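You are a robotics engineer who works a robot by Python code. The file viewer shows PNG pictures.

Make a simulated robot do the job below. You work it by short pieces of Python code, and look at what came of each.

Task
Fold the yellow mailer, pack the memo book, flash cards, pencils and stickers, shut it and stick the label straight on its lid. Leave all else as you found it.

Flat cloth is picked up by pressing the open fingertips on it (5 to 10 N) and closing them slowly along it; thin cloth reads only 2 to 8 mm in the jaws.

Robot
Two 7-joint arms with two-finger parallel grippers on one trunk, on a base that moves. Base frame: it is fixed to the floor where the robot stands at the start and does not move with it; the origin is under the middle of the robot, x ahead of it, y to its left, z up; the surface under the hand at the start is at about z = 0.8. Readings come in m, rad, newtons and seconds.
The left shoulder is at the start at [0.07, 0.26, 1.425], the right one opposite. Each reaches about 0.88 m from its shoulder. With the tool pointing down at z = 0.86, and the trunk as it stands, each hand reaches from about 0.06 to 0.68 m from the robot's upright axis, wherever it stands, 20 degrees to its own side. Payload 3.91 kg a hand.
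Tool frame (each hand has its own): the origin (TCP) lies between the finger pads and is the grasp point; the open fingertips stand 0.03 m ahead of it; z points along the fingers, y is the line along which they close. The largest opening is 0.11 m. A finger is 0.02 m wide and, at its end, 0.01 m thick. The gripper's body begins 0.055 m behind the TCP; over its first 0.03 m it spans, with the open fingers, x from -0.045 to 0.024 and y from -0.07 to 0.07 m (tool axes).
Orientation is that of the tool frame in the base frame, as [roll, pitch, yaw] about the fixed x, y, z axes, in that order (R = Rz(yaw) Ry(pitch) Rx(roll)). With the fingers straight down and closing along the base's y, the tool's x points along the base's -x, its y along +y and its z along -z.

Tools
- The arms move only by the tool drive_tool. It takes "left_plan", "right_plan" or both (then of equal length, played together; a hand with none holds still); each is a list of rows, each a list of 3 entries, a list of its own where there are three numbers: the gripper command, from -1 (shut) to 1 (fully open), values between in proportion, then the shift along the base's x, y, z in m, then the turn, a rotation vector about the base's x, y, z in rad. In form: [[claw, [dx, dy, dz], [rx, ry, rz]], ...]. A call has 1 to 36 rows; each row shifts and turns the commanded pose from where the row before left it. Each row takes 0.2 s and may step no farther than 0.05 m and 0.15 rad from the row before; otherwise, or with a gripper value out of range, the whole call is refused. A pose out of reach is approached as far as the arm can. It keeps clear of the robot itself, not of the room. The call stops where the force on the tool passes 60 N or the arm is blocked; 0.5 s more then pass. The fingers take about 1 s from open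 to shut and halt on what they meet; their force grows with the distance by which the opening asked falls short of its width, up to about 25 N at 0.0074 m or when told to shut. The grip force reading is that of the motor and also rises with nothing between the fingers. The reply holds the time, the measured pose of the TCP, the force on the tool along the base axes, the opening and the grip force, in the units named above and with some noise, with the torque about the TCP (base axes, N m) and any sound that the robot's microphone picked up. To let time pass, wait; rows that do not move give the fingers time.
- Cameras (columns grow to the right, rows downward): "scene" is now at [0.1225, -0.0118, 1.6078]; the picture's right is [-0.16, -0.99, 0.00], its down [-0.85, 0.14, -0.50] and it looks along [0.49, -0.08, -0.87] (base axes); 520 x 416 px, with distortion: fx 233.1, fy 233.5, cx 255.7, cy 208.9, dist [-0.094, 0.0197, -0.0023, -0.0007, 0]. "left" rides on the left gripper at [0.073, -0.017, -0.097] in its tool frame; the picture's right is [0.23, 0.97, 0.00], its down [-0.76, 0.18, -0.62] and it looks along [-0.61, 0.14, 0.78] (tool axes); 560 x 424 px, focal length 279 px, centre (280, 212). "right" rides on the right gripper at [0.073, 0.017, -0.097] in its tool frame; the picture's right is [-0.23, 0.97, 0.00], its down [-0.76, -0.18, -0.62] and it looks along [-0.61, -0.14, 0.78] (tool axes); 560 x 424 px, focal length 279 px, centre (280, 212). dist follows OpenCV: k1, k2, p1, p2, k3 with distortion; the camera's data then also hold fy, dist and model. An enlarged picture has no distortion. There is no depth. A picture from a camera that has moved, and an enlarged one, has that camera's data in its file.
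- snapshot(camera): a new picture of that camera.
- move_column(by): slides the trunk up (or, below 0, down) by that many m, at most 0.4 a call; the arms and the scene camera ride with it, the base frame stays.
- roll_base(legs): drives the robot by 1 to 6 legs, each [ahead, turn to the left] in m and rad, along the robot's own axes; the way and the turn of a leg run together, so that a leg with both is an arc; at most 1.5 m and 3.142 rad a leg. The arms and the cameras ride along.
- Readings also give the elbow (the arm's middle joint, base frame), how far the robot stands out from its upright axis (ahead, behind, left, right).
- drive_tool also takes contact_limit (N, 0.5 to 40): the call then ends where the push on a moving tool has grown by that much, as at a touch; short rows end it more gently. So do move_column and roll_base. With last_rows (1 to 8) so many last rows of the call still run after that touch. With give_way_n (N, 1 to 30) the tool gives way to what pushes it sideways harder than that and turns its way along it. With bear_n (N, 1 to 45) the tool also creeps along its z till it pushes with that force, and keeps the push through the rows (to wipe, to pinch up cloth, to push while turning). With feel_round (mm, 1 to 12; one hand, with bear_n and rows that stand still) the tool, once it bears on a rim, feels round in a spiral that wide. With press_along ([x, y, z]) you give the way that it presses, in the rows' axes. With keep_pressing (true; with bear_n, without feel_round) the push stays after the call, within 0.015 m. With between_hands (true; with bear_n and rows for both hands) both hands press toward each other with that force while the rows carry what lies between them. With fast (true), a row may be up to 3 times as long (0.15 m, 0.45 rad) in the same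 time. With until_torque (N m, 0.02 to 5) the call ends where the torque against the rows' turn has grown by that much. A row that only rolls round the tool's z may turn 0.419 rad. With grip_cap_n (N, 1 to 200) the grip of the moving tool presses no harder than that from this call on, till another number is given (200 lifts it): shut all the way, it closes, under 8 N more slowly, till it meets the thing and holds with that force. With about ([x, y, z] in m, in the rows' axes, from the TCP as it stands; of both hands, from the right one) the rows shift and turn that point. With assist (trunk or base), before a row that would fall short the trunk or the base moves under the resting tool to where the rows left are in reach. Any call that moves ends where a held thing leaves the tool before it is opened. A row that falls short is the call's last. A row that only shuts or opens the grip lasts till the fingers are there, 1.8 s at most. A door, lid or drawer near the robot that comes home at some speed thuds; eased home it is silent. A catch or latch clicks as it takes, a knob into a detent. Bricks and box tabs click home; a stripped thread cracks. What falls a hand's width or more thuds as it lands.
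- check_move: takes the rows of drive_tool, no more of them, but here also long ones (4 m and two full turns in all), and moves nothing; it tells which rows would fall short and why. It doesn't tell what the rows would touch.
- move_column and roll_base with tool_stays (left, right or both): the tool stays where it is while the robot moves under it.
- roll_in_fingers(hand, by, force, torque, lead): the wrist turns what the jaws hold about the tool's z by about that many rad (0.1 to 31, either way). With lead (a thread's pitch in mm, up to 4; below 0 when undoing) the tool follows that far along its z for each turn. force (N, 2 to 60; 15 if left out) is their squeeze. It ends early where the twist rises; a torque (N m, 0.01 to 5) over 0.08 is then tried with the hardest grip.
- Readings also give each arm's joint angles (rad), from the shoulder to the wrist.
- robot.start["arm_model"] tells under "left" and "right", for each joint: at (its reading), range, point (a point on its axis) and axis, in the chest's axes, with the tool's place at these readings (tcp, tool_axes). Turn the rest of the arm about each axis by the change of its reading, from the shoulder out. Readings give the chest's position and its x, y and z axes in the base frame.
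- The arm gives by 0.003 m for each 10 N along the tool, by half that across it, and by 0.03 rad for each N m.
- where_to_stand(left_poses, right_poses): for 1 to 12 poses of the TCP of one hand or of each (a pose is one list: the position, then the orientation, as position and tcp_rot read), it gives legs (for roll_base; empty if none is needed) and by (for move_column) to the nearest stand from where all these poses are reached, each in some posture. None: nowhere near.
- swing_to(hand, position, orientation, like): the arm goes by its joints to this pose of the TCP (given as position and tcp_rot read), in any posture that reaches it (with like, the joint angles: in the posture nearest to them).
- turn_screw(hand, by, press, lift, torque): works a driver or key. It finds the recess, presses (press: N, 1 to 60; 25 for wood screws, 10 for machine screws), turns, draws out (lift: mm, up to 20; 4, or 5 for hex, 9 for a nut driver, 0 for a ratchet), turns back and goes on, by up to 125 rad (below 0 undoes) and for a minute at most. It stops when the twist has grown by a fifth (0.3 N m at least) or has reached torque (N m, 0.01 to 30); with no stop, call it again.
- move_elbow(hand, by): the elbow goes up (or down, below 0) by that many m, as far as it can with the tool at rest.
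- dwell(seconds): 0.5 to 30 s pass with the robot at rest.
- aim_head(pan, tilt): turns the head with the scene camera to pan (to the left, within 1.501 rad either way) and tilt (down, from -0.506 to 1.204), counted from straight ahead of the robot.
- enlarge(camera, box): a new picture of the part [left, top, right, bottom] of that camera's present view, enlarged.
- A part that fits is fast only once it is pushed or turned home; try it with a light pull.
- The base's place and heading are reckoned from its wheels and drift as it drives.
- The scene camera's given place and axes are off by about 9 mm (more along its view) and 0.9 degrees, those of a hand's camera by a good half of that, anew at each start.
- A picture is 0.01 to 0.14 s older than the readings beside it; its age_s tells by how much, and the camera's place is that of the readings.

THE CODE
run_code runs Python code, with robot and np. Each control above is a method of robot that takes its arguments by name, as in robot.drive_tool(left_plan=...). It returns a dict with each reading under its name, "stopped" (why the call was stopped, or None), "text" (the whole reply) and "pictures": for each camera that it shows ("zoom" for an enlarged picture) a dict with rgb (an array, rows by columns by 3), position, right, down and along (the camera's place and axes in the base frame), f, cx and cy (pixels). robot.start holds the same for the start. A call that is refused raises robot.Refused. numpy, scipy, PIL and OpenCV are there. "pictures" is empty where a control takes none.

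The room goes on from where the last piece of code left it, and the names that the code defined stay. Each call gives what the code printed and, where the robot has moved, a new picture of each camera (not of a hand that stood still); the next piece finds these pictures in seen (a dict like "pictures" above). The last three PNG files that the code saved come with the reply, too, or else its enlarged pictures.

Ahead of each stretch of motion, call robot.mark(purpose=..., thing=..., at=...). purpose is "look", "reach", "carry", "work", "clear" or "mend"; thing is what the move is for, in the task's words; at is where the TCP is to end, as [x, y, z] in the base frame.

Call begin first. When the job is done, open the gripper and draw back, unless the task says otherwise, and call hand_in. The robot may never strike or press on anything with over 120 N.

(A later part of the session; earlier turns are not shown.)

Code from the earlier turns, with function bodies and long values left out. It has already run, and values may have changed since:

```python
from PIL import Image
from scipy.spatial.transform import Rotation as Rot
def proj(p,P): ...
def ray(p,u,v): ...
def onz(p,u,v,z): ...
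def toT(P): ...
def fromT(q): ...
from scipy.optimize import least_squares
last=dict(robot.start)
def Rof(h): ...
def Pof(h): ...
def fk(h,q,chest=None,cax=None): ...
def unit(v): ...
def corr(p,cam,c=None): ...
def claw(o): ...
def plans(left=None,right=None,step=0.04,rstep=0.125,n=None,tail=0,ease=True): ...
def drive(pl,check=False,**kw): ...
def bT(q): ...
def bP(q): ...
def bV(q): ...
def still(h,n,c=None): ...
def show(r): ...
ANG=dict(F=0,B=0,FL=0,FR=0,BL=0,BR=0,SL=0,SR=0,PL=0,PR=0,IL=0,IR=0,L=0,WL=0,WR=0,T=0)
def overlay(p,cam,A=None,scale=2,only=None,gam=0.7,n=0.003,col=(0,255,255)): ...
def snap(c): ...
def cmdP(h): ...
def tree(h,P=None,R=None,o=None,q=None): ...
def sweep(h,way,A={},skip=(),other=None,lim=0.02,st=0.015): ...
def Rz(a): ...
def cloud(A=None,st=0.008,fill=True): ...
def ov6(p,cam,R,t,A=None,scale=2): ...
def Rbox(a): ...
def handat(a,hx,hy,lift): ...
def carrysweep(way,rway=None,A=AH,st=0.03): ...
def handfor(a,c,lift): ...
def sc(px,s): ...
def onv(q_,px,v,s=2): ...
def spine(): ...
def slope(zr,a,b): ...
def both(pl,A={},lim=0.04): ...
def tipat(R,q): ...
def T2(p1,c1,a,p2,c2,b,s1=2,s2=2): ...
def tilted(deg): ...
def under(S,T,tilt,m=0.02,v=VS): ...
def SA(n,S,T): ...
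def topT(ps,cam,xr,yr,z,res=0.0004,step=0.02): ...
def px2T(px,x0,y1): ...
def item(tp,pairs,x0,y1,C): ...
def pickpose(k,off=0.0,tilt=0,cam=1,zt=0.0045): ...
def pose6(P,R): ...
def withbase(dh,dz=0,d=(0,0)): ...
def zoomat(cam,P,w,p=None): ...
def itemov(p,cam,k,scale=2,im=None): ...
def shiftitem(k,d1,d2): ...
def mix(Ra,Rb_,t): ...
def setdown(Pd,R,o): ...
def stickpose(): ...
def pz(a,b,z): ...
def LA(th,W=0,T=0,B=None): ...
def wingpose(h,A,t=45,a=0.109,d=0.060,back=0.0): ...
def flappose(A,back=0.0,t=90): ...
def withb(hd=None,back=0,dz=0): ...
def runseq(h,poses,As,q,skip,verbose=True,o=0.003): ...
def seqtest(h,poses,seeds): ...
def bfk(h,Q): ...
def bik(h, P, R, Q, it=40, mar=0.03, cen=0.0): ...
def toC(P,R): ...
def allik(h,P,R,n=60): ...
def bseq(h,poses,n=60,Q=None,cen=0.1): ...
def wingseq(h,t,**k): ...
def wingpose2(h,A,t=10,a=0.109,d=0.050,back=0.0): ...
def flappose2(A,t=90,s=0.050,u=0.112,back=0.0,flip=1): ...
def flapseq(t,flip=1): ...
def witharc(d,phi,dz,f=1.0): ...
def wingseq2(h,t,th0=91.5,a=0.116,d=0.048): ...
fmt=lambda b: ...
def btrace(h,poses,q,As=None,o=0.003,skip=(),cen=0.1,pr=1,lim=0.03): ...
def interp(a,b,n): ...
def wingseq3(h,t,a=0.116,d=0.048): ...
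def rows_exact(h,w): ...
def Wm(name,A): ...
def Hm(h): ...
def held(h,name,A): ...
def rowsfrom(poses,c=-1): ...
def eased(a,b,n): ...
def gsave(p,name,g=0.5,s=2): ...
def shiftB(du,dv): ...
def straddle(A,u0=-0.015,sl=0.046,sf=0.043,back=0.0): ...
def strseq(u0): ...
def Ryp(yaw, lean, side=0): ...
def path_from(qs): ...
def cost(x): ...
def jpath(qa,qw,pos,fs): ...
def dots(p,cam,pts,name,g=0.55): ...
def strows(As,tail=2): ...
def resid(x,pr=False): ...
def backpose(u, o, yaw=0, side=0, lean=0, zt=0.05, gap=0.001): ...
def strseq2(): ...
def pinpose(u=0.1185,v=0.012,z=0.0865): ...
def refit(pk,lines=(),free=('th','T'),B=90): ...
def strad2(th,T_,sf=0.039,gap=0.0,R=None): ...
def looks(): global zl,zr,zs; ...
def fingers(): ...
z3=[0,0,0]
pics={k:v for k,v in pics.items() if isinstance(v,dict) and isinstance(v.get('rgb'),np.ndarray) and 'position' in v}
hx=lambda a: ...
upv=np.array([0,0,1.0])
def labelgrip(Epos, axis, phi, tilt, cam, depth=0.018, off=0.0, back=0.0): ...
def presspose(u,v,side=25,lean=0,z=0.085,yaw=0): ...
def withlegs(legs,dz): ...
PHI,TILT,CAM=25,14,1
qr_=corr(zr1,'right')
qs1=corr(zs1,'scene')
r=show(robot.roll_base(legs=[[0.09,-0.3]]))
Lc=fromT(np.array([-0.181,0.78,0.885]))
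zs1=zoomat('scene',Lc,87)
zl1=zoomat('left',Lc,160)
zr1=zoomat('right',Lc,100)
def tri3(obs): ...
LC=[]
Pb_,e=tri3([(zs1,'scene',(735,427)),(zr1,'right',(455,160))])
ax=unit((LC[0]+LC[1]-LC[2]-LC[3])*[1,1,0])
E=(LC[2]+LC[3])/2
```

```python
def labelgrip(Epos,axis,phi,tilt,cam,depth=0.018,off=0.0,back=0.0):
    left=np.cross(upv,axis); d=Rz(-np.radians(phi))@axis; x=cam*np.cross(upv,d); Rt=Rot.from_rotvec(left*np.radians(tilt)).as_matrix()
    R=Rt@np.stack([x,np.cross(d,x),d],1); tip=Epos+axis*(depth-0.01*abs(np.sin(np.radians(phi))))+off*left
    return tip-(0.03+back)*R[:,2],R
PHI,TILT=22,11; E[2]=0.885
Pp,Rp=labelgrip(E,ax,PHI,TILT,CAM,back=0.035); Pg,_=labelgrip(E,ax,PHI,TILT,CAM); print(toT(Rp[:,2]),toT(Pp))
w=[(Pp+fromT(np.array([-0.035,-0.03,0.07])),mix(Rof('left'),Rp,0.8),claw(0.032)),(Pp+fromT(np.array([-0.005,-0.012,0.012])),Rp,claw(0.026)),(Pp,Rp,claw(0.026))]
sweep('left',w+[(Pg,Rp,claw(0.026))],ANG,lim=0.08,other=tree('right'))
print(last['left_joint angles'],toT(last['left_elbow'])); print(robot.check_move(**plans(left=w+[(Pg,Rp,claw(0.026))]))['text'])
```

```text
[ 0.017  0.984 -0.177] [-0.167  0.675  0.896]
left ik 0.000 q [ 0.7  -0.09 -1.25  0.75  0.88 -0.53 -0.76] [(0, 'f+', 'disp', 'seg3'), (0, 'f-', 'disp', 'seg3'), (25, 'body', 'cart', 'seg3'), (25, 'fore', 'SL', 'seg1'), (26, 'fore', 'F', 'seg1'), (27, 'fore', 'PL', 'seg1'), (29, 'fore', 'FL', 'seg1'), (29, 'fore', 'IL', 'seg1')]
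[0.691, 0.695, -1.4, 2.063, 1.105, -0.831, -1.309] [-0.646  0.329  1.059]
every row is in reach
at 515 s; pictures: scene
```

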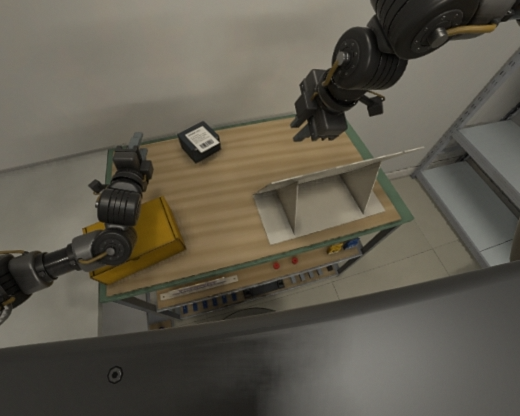

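```python
TILT=14
Pp,Rp=labelgrip(E,ax,PHI,TILT,CAM,back=0.035); Pg,_=labelgrip(E,ax,PHI,TILT,CAM)
P1=Pp+fromT(np.array([-0.012,-0.012,0.04]))
w=[(Pof('left')*0.45+P1*0.55+[0,0,0.025],mix(Rof('left'),Rp,0.65),claw(0.034)),(P1,Rp,claw(0.026))]
robot.mark(purpose='reach',thing='the label',at=Pg.tolist())
r=drive(plans(left=w),check=True); print(r['left_joint angles'],toT(r['left_elbow']))
sweep('left',[(Pp,Rp,claw(0.026)),(Pg,Rp,claw(0.026))],ANG,lim=0.08)
pL=snap('left'); print(dots(pL,'left',LC,'b.png',0.7))
```

```text
t=517.0
  left B[-0.3059, -0.1508, 0.1321] F[1.5, -1.0, -0.3] o=0.0256 gf=0.1
  right B[-0.4606, 0.1024, 0.3526] F[0.6, 0.3, -0.5] o=0.0208 gf=0.1
[0.663, 0.051, -1.285, 1.239, 1.079, -0.787, -1.058] [-0.419  0.331  1.005]
left ik 0.000 q [ 0.69 -0.06 -1.22  0.84  0.85 -0.59 -0.79] [(0, 'f+', 'disp', 'seg1'), (0, 'f-', 'disp', 'seg1'), (25, 'fore', 'SL', 'seg0'), (27, 'fore', 'PL', 'seg0'), (28, 'fore', 'F', 'seg0'), (29, 'body', 'cart', 'seg1'), (29, 'fore', 'FL', 'seg0'), (31, 'fore', 'IL', 'seg0')]
[[573.  -0.]
 [537. 176.]
 [432. 343.]
 [435. 171.]]
at 517 s; pictures: scene, left, b.png
```

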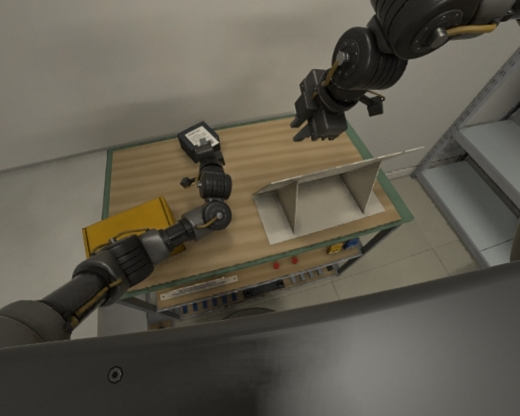

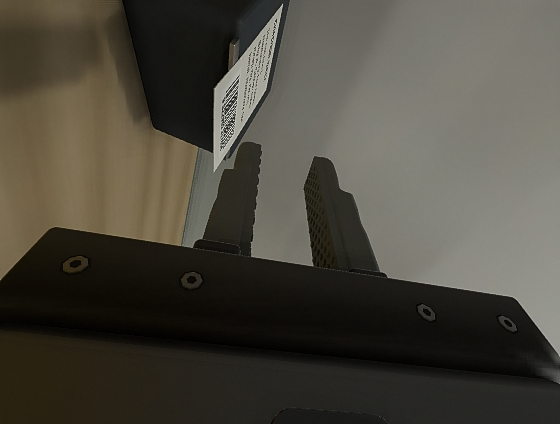

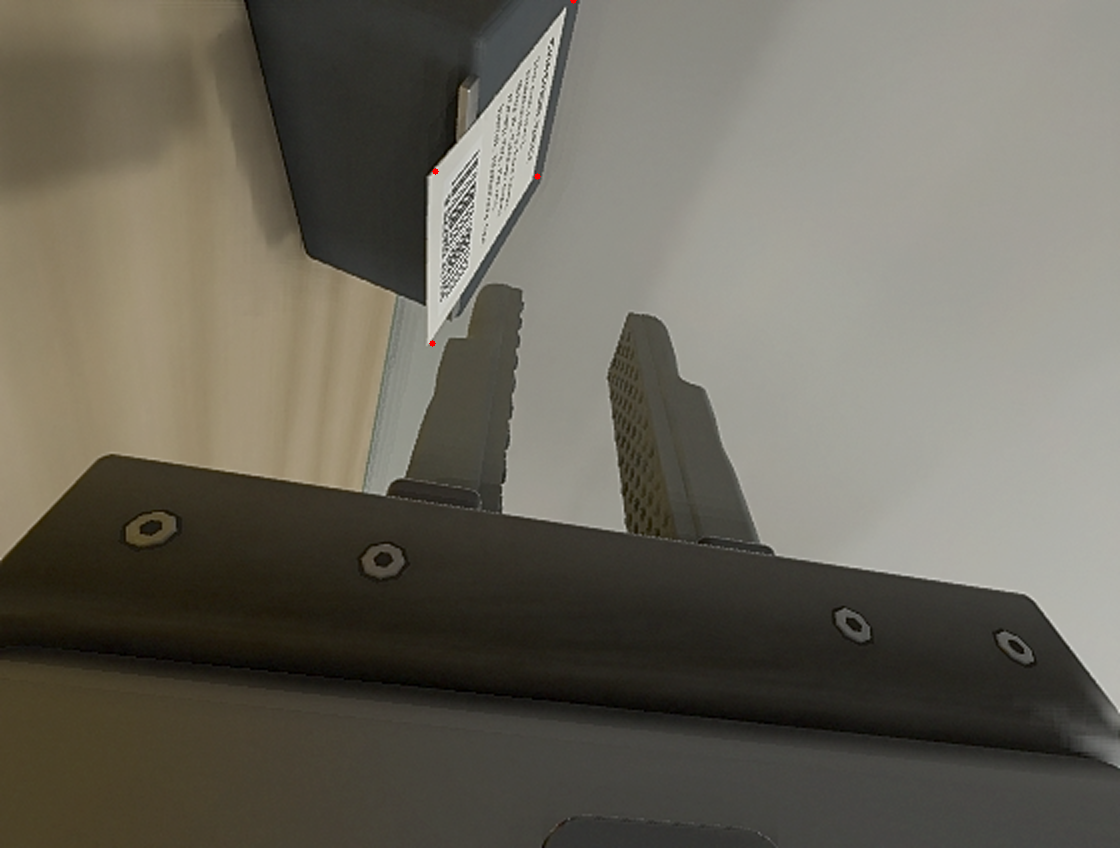

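```python
w=[(Pp+[0,0,0.004],Rp,claw(0.024)),(Pp*0.5+Pg*0.5,Rp,claw(0.022)),(Pg,Rp,claw(0.018))]
robot.mark(purpose='reach',thing='the label',at=Pg.tolist())
r=drive(plans(left=w,step=0.012),check=True,contact_limit=5); print(r['left_joint angles'],toT(r['left_elbow']),(Pof('left')-Pg).round(4))
zl1=zoomat('left',E+0.012*ax,220); gsave(zl1,'b.png',0.6)
zr1=zoomat('right',E+0.03*ax,110); gsave(zr1,'c.png',0.7)
```

```text
t=521.1
  left B[-0.3221, -0.1929, 0.0799] F[0.5, 0.1, 0.3] o=0.0178 gf=0.0
  right B[-0.461, 0.1025, 0.3525] F[0.5, -0.3, -0.3] o=0.0208 gf=0.1
[0.686, -0.056, -1.21, 0.843, 0.852, -0.581, -0.794] [-0.375  0.333  1.011] [ 0.001  0.002 -0.003]
at 521 s; pictures: scene, left, b.png, c.png
```

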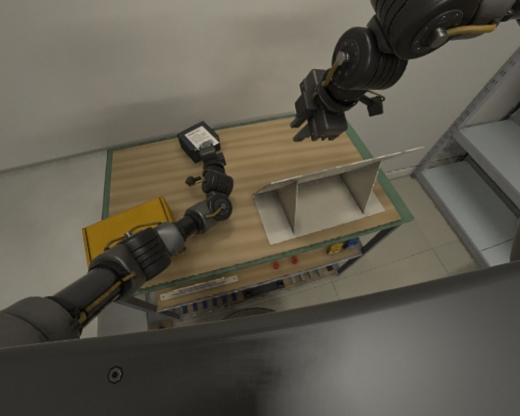

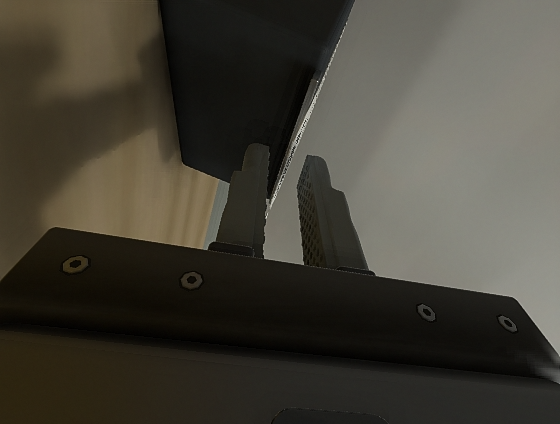

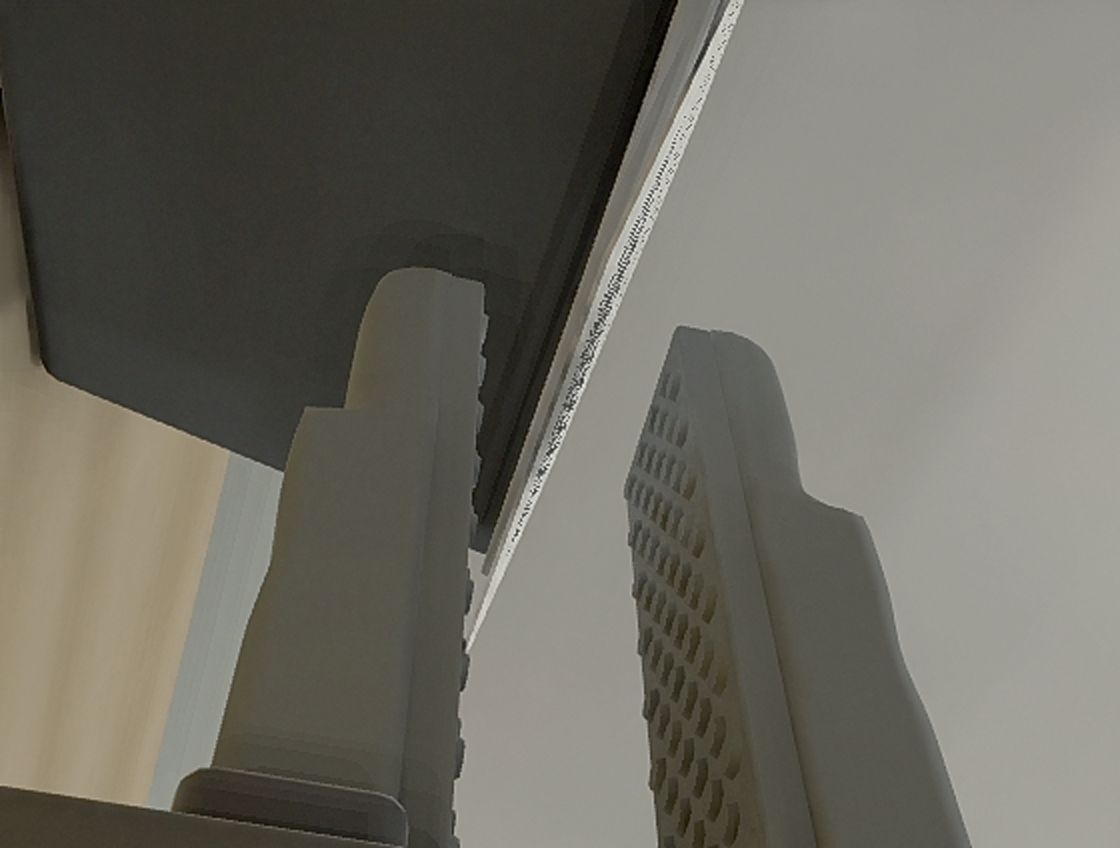

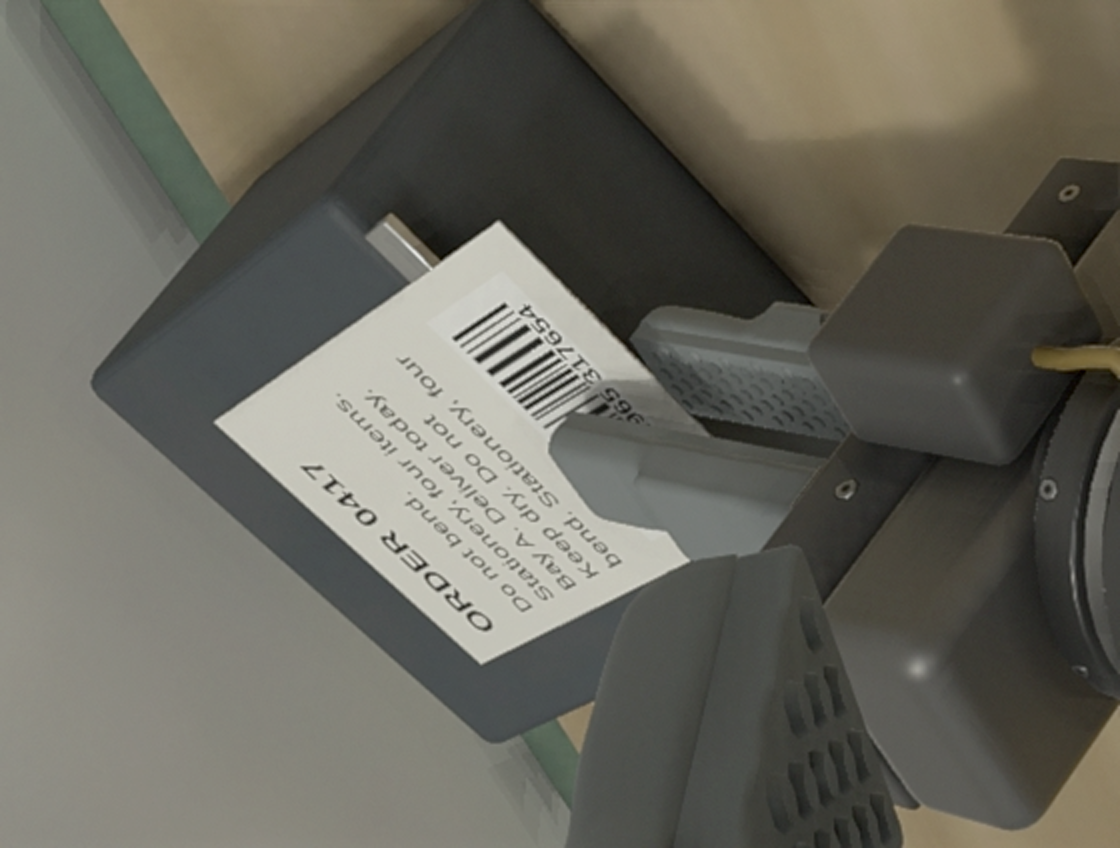

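```python
robot.mark(purpose='reach',thing='the label',at=(Pof('left')+[0,0,0.0015]).tolist())
r=drive({'left_plan':[[claw(0.008),[0,0,0.0015],z3]]+still('left',3,-1)}); print(r['left_ft_torque'],r['left_mean force'])
zl1=zoomat('left',E+0.03*ax,300); gsave(zl1,'b.png',0.6)
zr1=zoomat('right',E+0.03*ax,110); gsave(zr1,'c.png',0.7)
```

```text
t=522.0
  left B[-0.3221, -0.1922, 0.0876] F[-0.1, -0.7, 8.4] o=0.0001 gf=24.7
  right B[-0.4593, 0.1043, 0.3525] F[-0.1, 0.0, 0.1] o=0.0208 gf=0.2
[-0.18, -0.39, -0.18] [0.6, -0.39, 8.35]
at 522 s; pictures: scene, left, b.png, c.png
```

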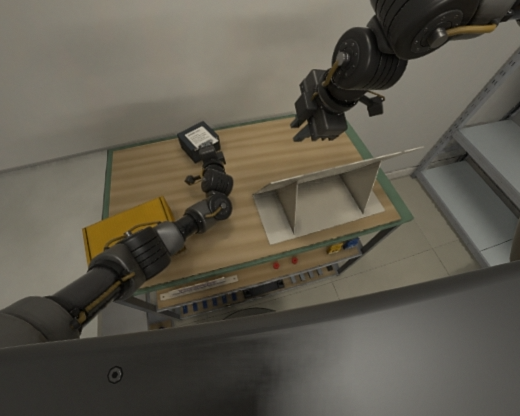

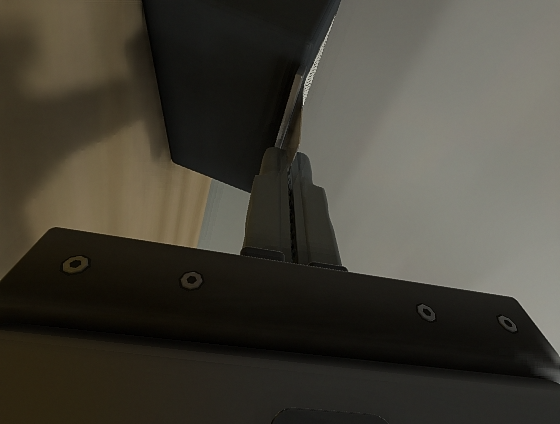

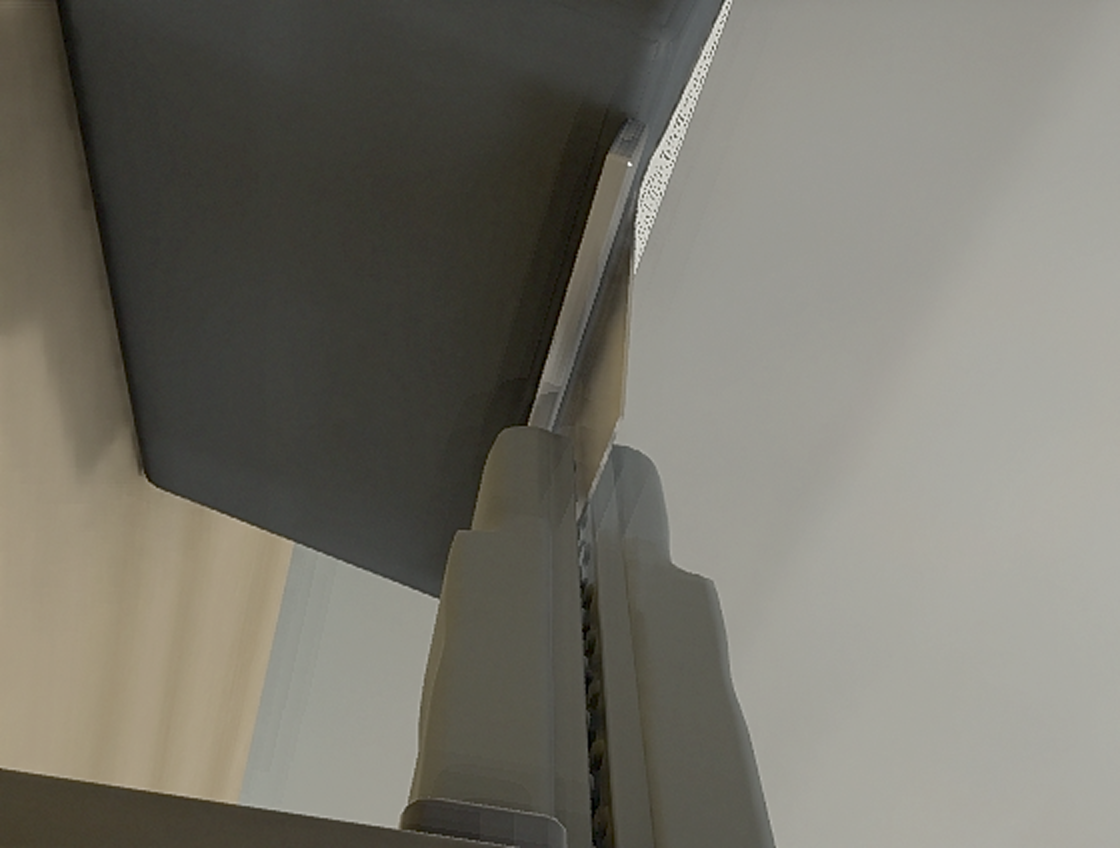

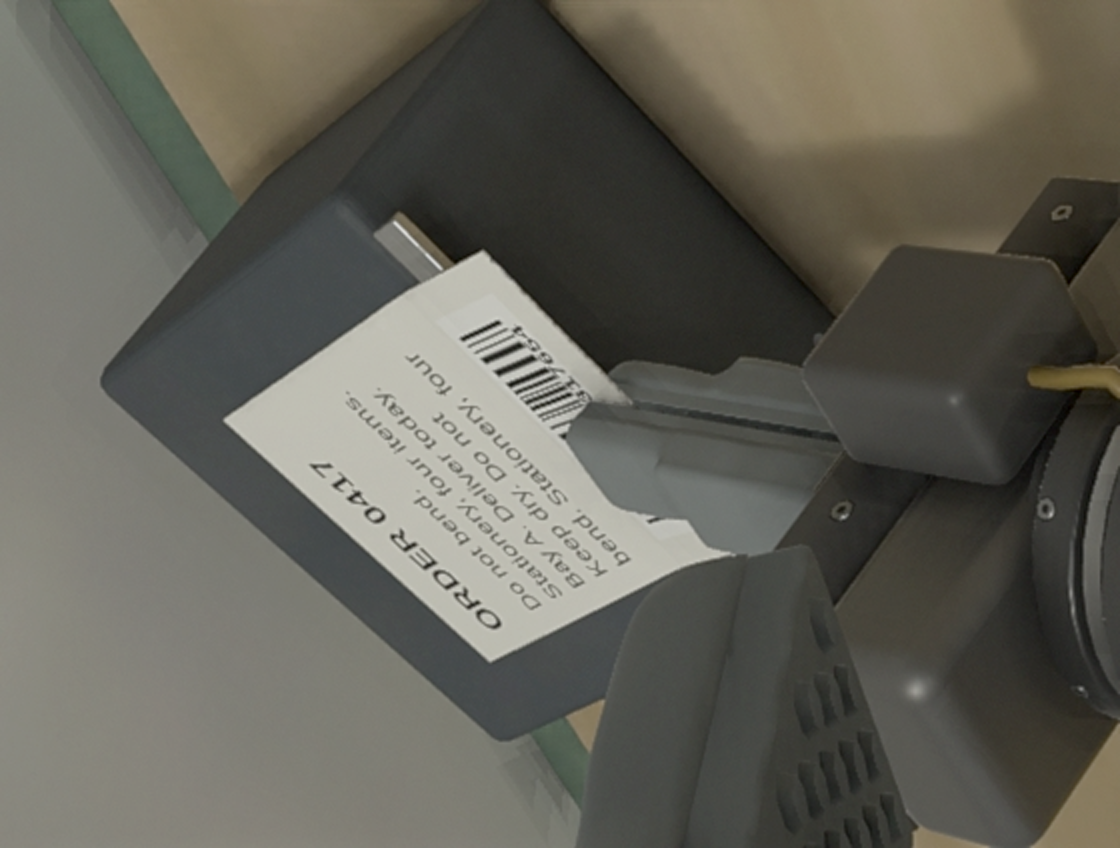

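```python
P0=cmdP('left'); R0=Rof('left')
steps=[(0.0,0.004),(0.0,0.007),(0.001,0.007),(0.001,0.007),(0.002,0.007),(0.003,0.007),(0.003,0.006)]
rows=[[-1,(a*ax+b*upv).tolist(),z3] for a,b in steps]
robot.mark(purpose='work',thing='the label',at=(P0+0.01*ax+0.045*upv).tolist())
r=drive({'left_plan':rows},check=True,contact_limit=14); print(r['left_ft_torque'])
zl1=zoomat('left',E+0.04*ax+0.02*upv,320); gsave(zl1,'b.png',0.6)
zr1=zoomat('right',E+0.04*ax+0.02*upv,120); gsave(zr1,'c.png',0.7)
zs1=zoomat('scene',E+0.04*ax+0.02*upv,87); gsave(zs1,'a.png',0.7)
```

```text
t=524.3
  left B[-0.3194, -0.2032, 0.1282] F[-0.4, 0.3, -0.1] o=0.0001 gf=25.3
  right B[-0.4605, 0.1035, 0.3527] F[-0.1, -0.7, 0.1] o=0.0208 gf=0.0
[-0.02, 0.01, 0.01]
at 524 s; pictures: scene, left, b.png, c.png, a.png
```

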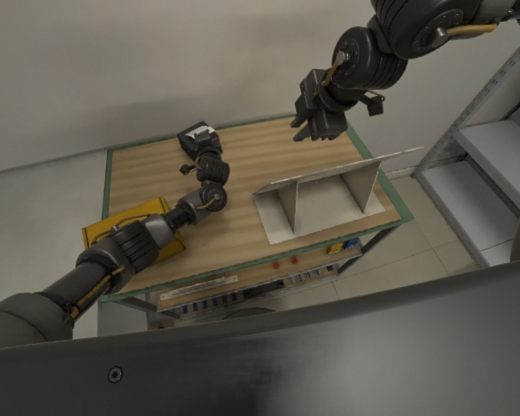

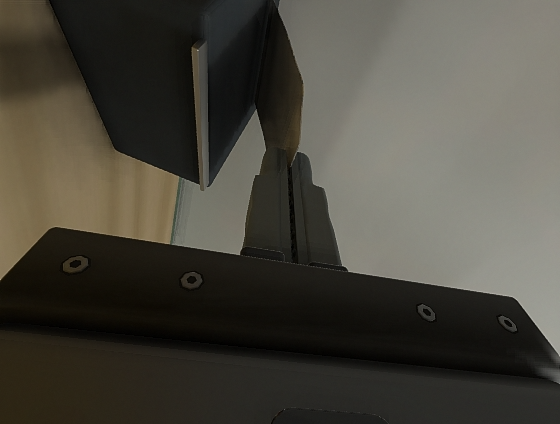

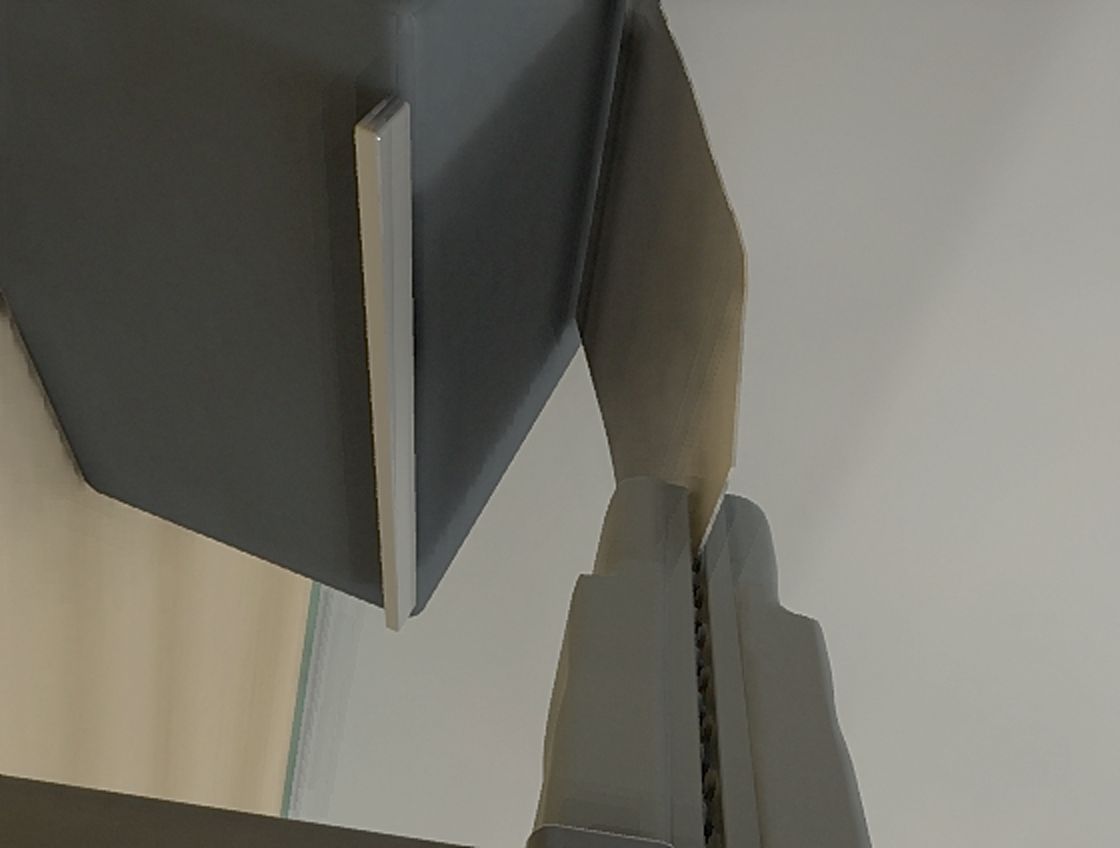

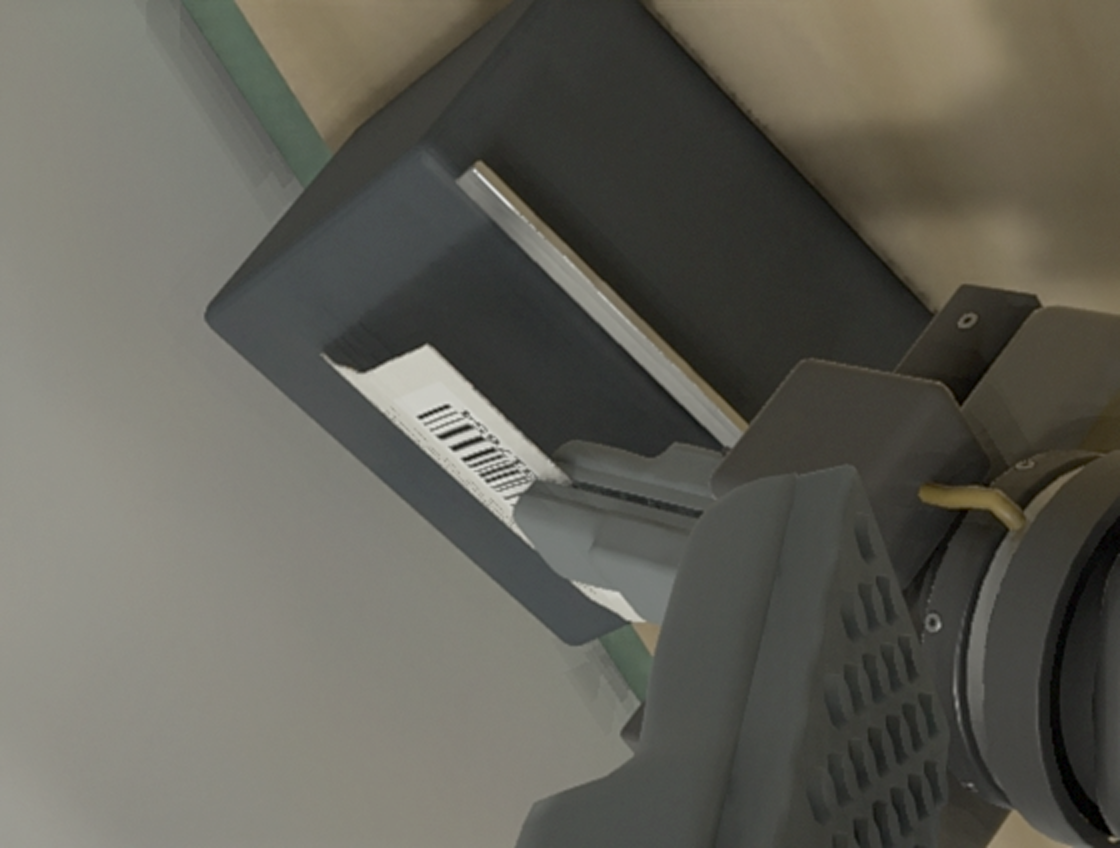

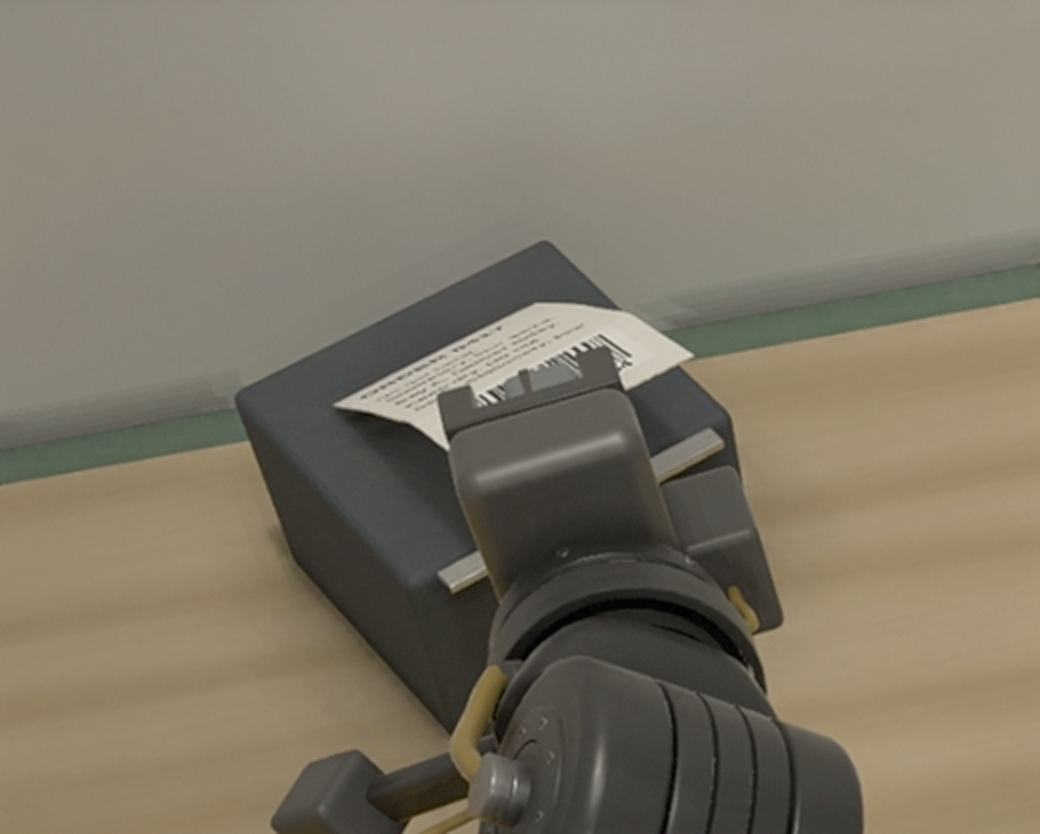

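```python
P0=cmdP('left'); R0=Rof('left'); Rl=Rot.from_rotvec(-np.cross(upv,ax)*np.radians(6)).as_matrix()@R0
w=[(P0+0.04*upv+0.003*ax,R0,-1,3),(P0+0.075*upv+fromT(np.array([-0.012,-0.035,0])),mix(R0,Rl,0.5),-1,2),(P0+0.085*upv+fromT(np.array([-0.02,-0.12,0])),Rl,-1,3)]
sweep('left',w,ANG,lim=0.06,other=tree('right'))
robot.mark(purpose='carry',thing='the label',at=w[-1][0].tolist())
r=drive(plans(left=w,tail=2),check=True); print(r['left_joint angles'])
T_=Pof('left')+0.06*Rof('left')[:,2]-0.02*upv
zl1=zoomat('left',T_,380); gsave(zl1,'b.png',0.6)
zr1=zoomat('right',T_,170); gsave(zr1,'c.png',0.7)
zs1=zoomat('scene',T_,87); gsave(zs1,'a.png',0.7)
```

```text
left ik 0.000 q [ 0.56  0.04 -1.22  1.65  1.44 -0.7  -1.67] [(30, 'f-', 'disp', 'seg0'), (40, 'f+', 'disp', 'seg0')]
t=526.7
  left B[-0.2767, -0.0861, 0.2137] F[-0.0, 0.2, 0.5] o=0.0001 gf=24.7
  right B[-0.4606, 0.1031, 0.3525] F[0.3, 0.4, 0.2] o=0.0208 gf=0.1
[0.539, 0.035, -1.19, 1.67, 1.429, -0.684, -1.695]
at 527 s; pictures: scene, left, b.png, c.png, a.png
```

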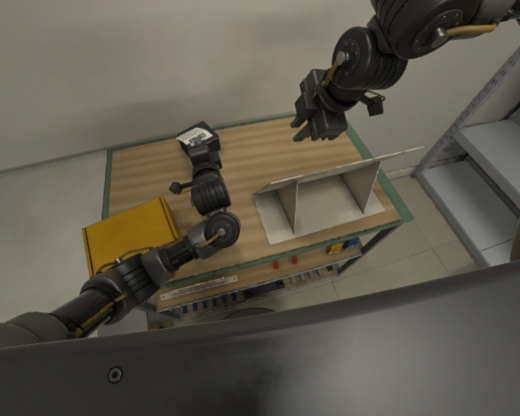

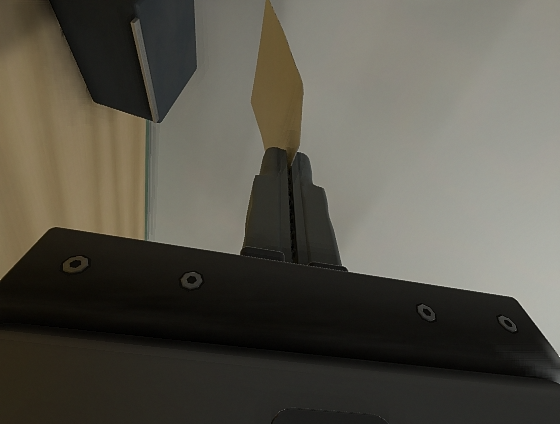

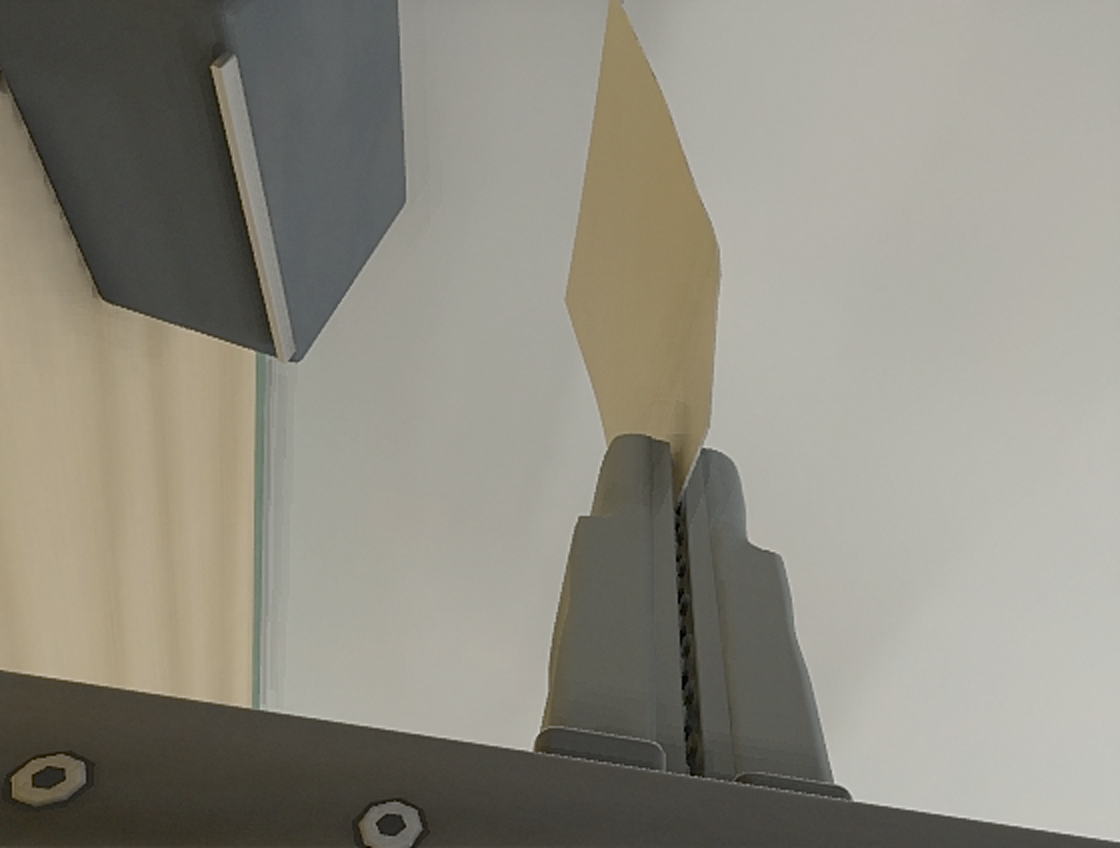

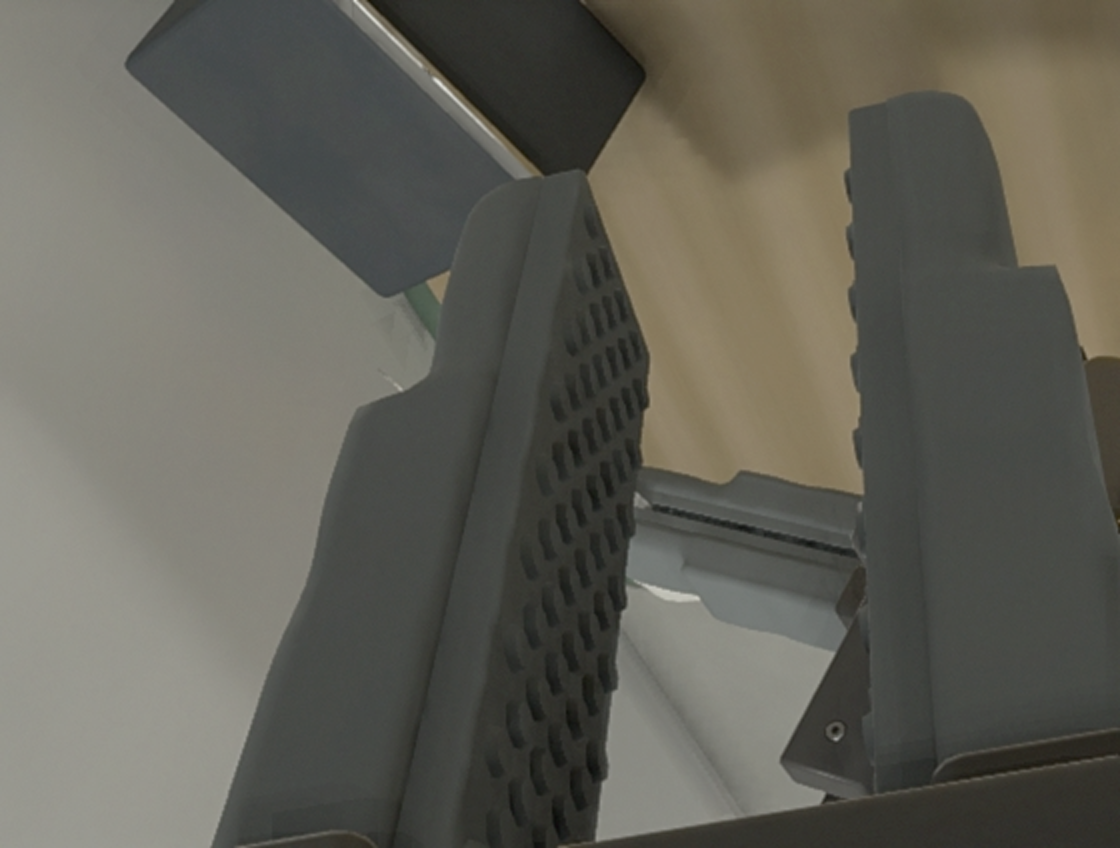

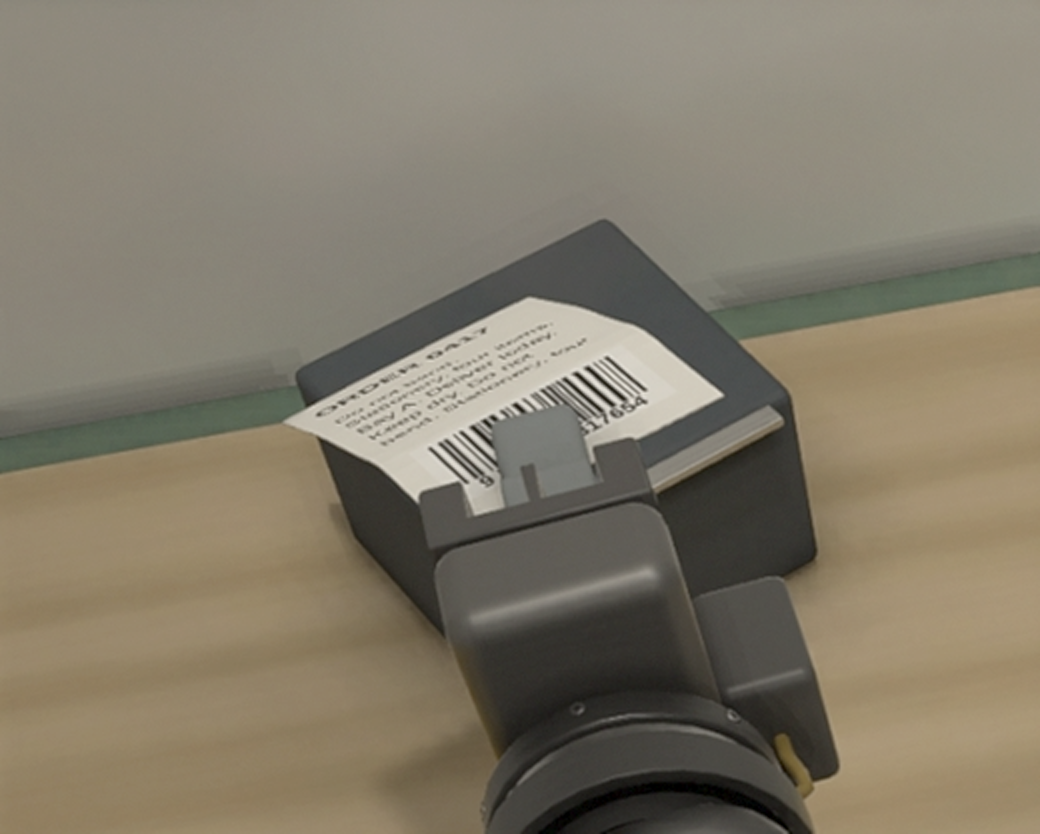

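```python
SEG=0.038
def labpts(x,P,R):
    # x: near-edge middle along tool x, z (mm); yaw (deg); two hinge droops (deg). Returns rows of (left,right) corners, near to far
    ph=np.radians(x[2]); a=R@[np.sin(ph),0,np.cos(ph)]; l=R@[np.cos(ph),0,-np.sin(ph)]; n=R[:,1]; c=P+R@[x[0]*0.001,0,x[1]*0.001]; out=[]
    for k,d in enumerate((0,x[3],x[3]+x[4],None)):
        out.append([c+0.038*l,c-0.038*l])
        if d is not None: c=c+SEG*(a*np.cos(np.radians(d))-n*np.sin(np.radians(d)))
    return np.array(out)
def labfit(obs,x0,w0=(0.02,0.02,0.02,0.02,0.1)):
    def f(x):
        L=labpts(x,Pof('left'),Rof('left')); r=[]
        for p,c,(i,j),px in obs:
            u,z=proj(corr(p,c),L[i,j]); r+=list((u-np.array(hx(px)))*z/p['f']*1000*(0.6 if c=='scene' else 1))
        return np.r_[r,(x-x0)*w0]
    s=least_squares(f,x0); print(s.x.round(2),f(s.x).round(1)); return s.x
XL=labfit([(zs1,'scene',(3,0),(283,423)),(zs1,'scene',(3,1),(530,297)),(zs1,'scene',(0,1),(724,396)),(zs1,'scene',(1,1),(640,326)),(zl1,'left',(3,1),(566,298)),(zl1,'left',(3,0),(616,-6)),(zl1,'left',(0,0),(710,428)),(zl1,'left',(1,0),(720,245))],np.array([-5,17,22,12,3.]))
def putpose(u,vnear,z,tilt,yaw=0.0):
    # pose that puts the middle of the label's near edge at (u,vnear,z), label along -v, pitched down by tilt
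    t=np.radians(tilt); Y=Rz(np.radians(yaw)); a=Y@bV([0,-np.cos(t),-np.sin(t)]); l=Y@bV([1,0,0]); n=np.cross(a,l); ph=np.radians(XL[2])
    R=np.stack([l*np.cos(ph)+a*np.sin(ph),n,a*np.cos(ph)-l*np.sin(ph)],1)
    return bP([u,vnear,z])-R@[XL[0]*0.001,0,XL[1]*0.001],R
qL=np.array(last['left_joint angles']); qR1=np.array(last['right_joint angles'])
for turn in (0.3,0.4,0.5):
  for dz in (0,0.07):
    withlegs([(0,turn)],dz); pts,R=fk('left',qL); s=''
    for tilt in (6,14):
        S=interp((pts[-1],R),putpose(-0.019,0.056,0.14,tilt),8)+[putpose(-0.019,0.056,0.10,tilt),putpose(-0.019,0.11,0.10,tilt)]
        b=bseq('left',S,Q=np.array([qL])); s+=' | t%d'%tilt+fmt(b)+str(b[3][-2].round(1))
    pts,R=fk('right',qR1); s+=' | R'+fmt(bseq('right',interp((pts[-1],R),presspose(-0.019,-0.045),8)+[presspose(-0.019,v) for v in (0,0.05)],Q=np.array([qR1])))
    print(turn,dz,s)
withb()
```

```text
[-9.51 16.85 21.42 16.06  4.51] [-0.4 -1.  -0.1 -0.7 -0.1 -0.1  0.5  0.5 -0.2  1.3 -0.7 -1.9 -0.9  0.1 -0.7  0.2 -0.1 -0.  -0.   0.1  0.2]
0.3 0  | t6 m0.20 j0.1[-0.   0.6 -1.1  2.   0.7 -0.2 -1.3] | t14 m0.20 j0.1[ 0.   0.6 -1.   2.1  0.7 -0.4 -1.2] | R m0.23 j0.3
0.3 0.07  | t6 m0.21 j0.2[ 0.   0.6 -1.1  1.8  0.7 -0.1 -1.1] | t14 m0.20 j0.1[ 0.   0.6 -1.1  1.9  0.7 -0.2 -1.1] | R m0.17 j0.4
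0.4 0  | t6 m0.21 j0.1[ 0.1  0.6 -1.1  2.   0.7 -0.2 -1.2] | t14 m0.20 j0.1[ 0.1  0.6 -1.1  2.1  0.6 -0.4 -1.2] | R m0.32 j0.2
0.4 0.07  | t6 m0.21 j0.1[ 0.1  0.5 -1.2  1.7  0.7 -0.1 -1.1] | t14 m0.21 j0.1[ 0.1  0.5 -1.2  1.8  0.6 -0.3 -1.1] | R m0.32 j0.3
0.5 0  | t6 m0.21 j0.1[ 0.2  0.5 -1.2  1.9  0.6 -0.3 -1.2] | t14 m0.21 j0.1[ 0.2  0.5 -1.2  2.   0.5 -0.5 -1.1] | R m0.31 j0.2
0.5 0.07  | t6 m0.22 j0.1[ 0.2  0.5 -1.2  1.7  0.6 -0.1 -1.1] | t14 m0.22 j0.1[ 0.2  0.5 -1.2  1.8  0.5 -0.3 -1.1] | R m0.31 j0.2
at 527 s; pictures: none, as the robot has not moved
```

```python
q=corr(pics['ps.scene'],'scene')
for px in ((26,262),(12,312),(52,262),(40,308)): print(px,toT(onz(q,*px,0.80)).round(2),toT(onz(q,*px,0.9)).round(2))
withlegs([(0,0.4)],0); goal=fk('left',qL)[0]; print(toT(goal[-1]),toT(goal[3])); withb()
robot.mark(purpose='carry',thing='the label',at=goal[-1].tolist())
r=show(robot.roll_base(legs=[[0,0.4]])); print(r['robot x, y, heading'])
base1=(last['chest position'],last['chest axes'],last['robot x, y, heading'])
zs=zoomat('scene',bP([0,0.0,0.07]),150); Image.fromarray(overlay(zs,'scene',ANG,gam=0.55,n=0.0015,only=['F','L','SL','SR'])).save('a.png')
zr=zoomat('right',bP([0,0,0.06]),200); Image.fromarray(overlay(zr,'right',ANG,gam=0.6,n=0.0015,only=['F','L','SL','SR'])).save('b.png')
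```

```text
(26, 262) [-1.08  0.26  0.8 ] [-0.97  0.23  0.9 ]
(12, 312) [-1.04  0.09  0.8 ] [-0.94  0.08  0.9 ]
(52, 262) [-0.97  0.26  0.8 ] [-0.88  0.23  0.9 ]
(40, 308) [-0.95  0.1   0.8 ] [-0.86  0.09  0.9 ]
[-0.435  0.558  1.024] [-0.522  0.194  0.976]
t=528.9
  left B[-0.0236, -0.0859, 0.2133] F[0.4, -0.1, 0.9] o=0.0001 gf=25.1
  right B[-0.2666, 0.0128, 0.3517] F[-0.1, -0.5, 0.1] o=0.0208 gf=0.1
[0.1131, 0.1913, -0.351]
at 529 s; pictures: scene, right, left, a.png, b.png
```

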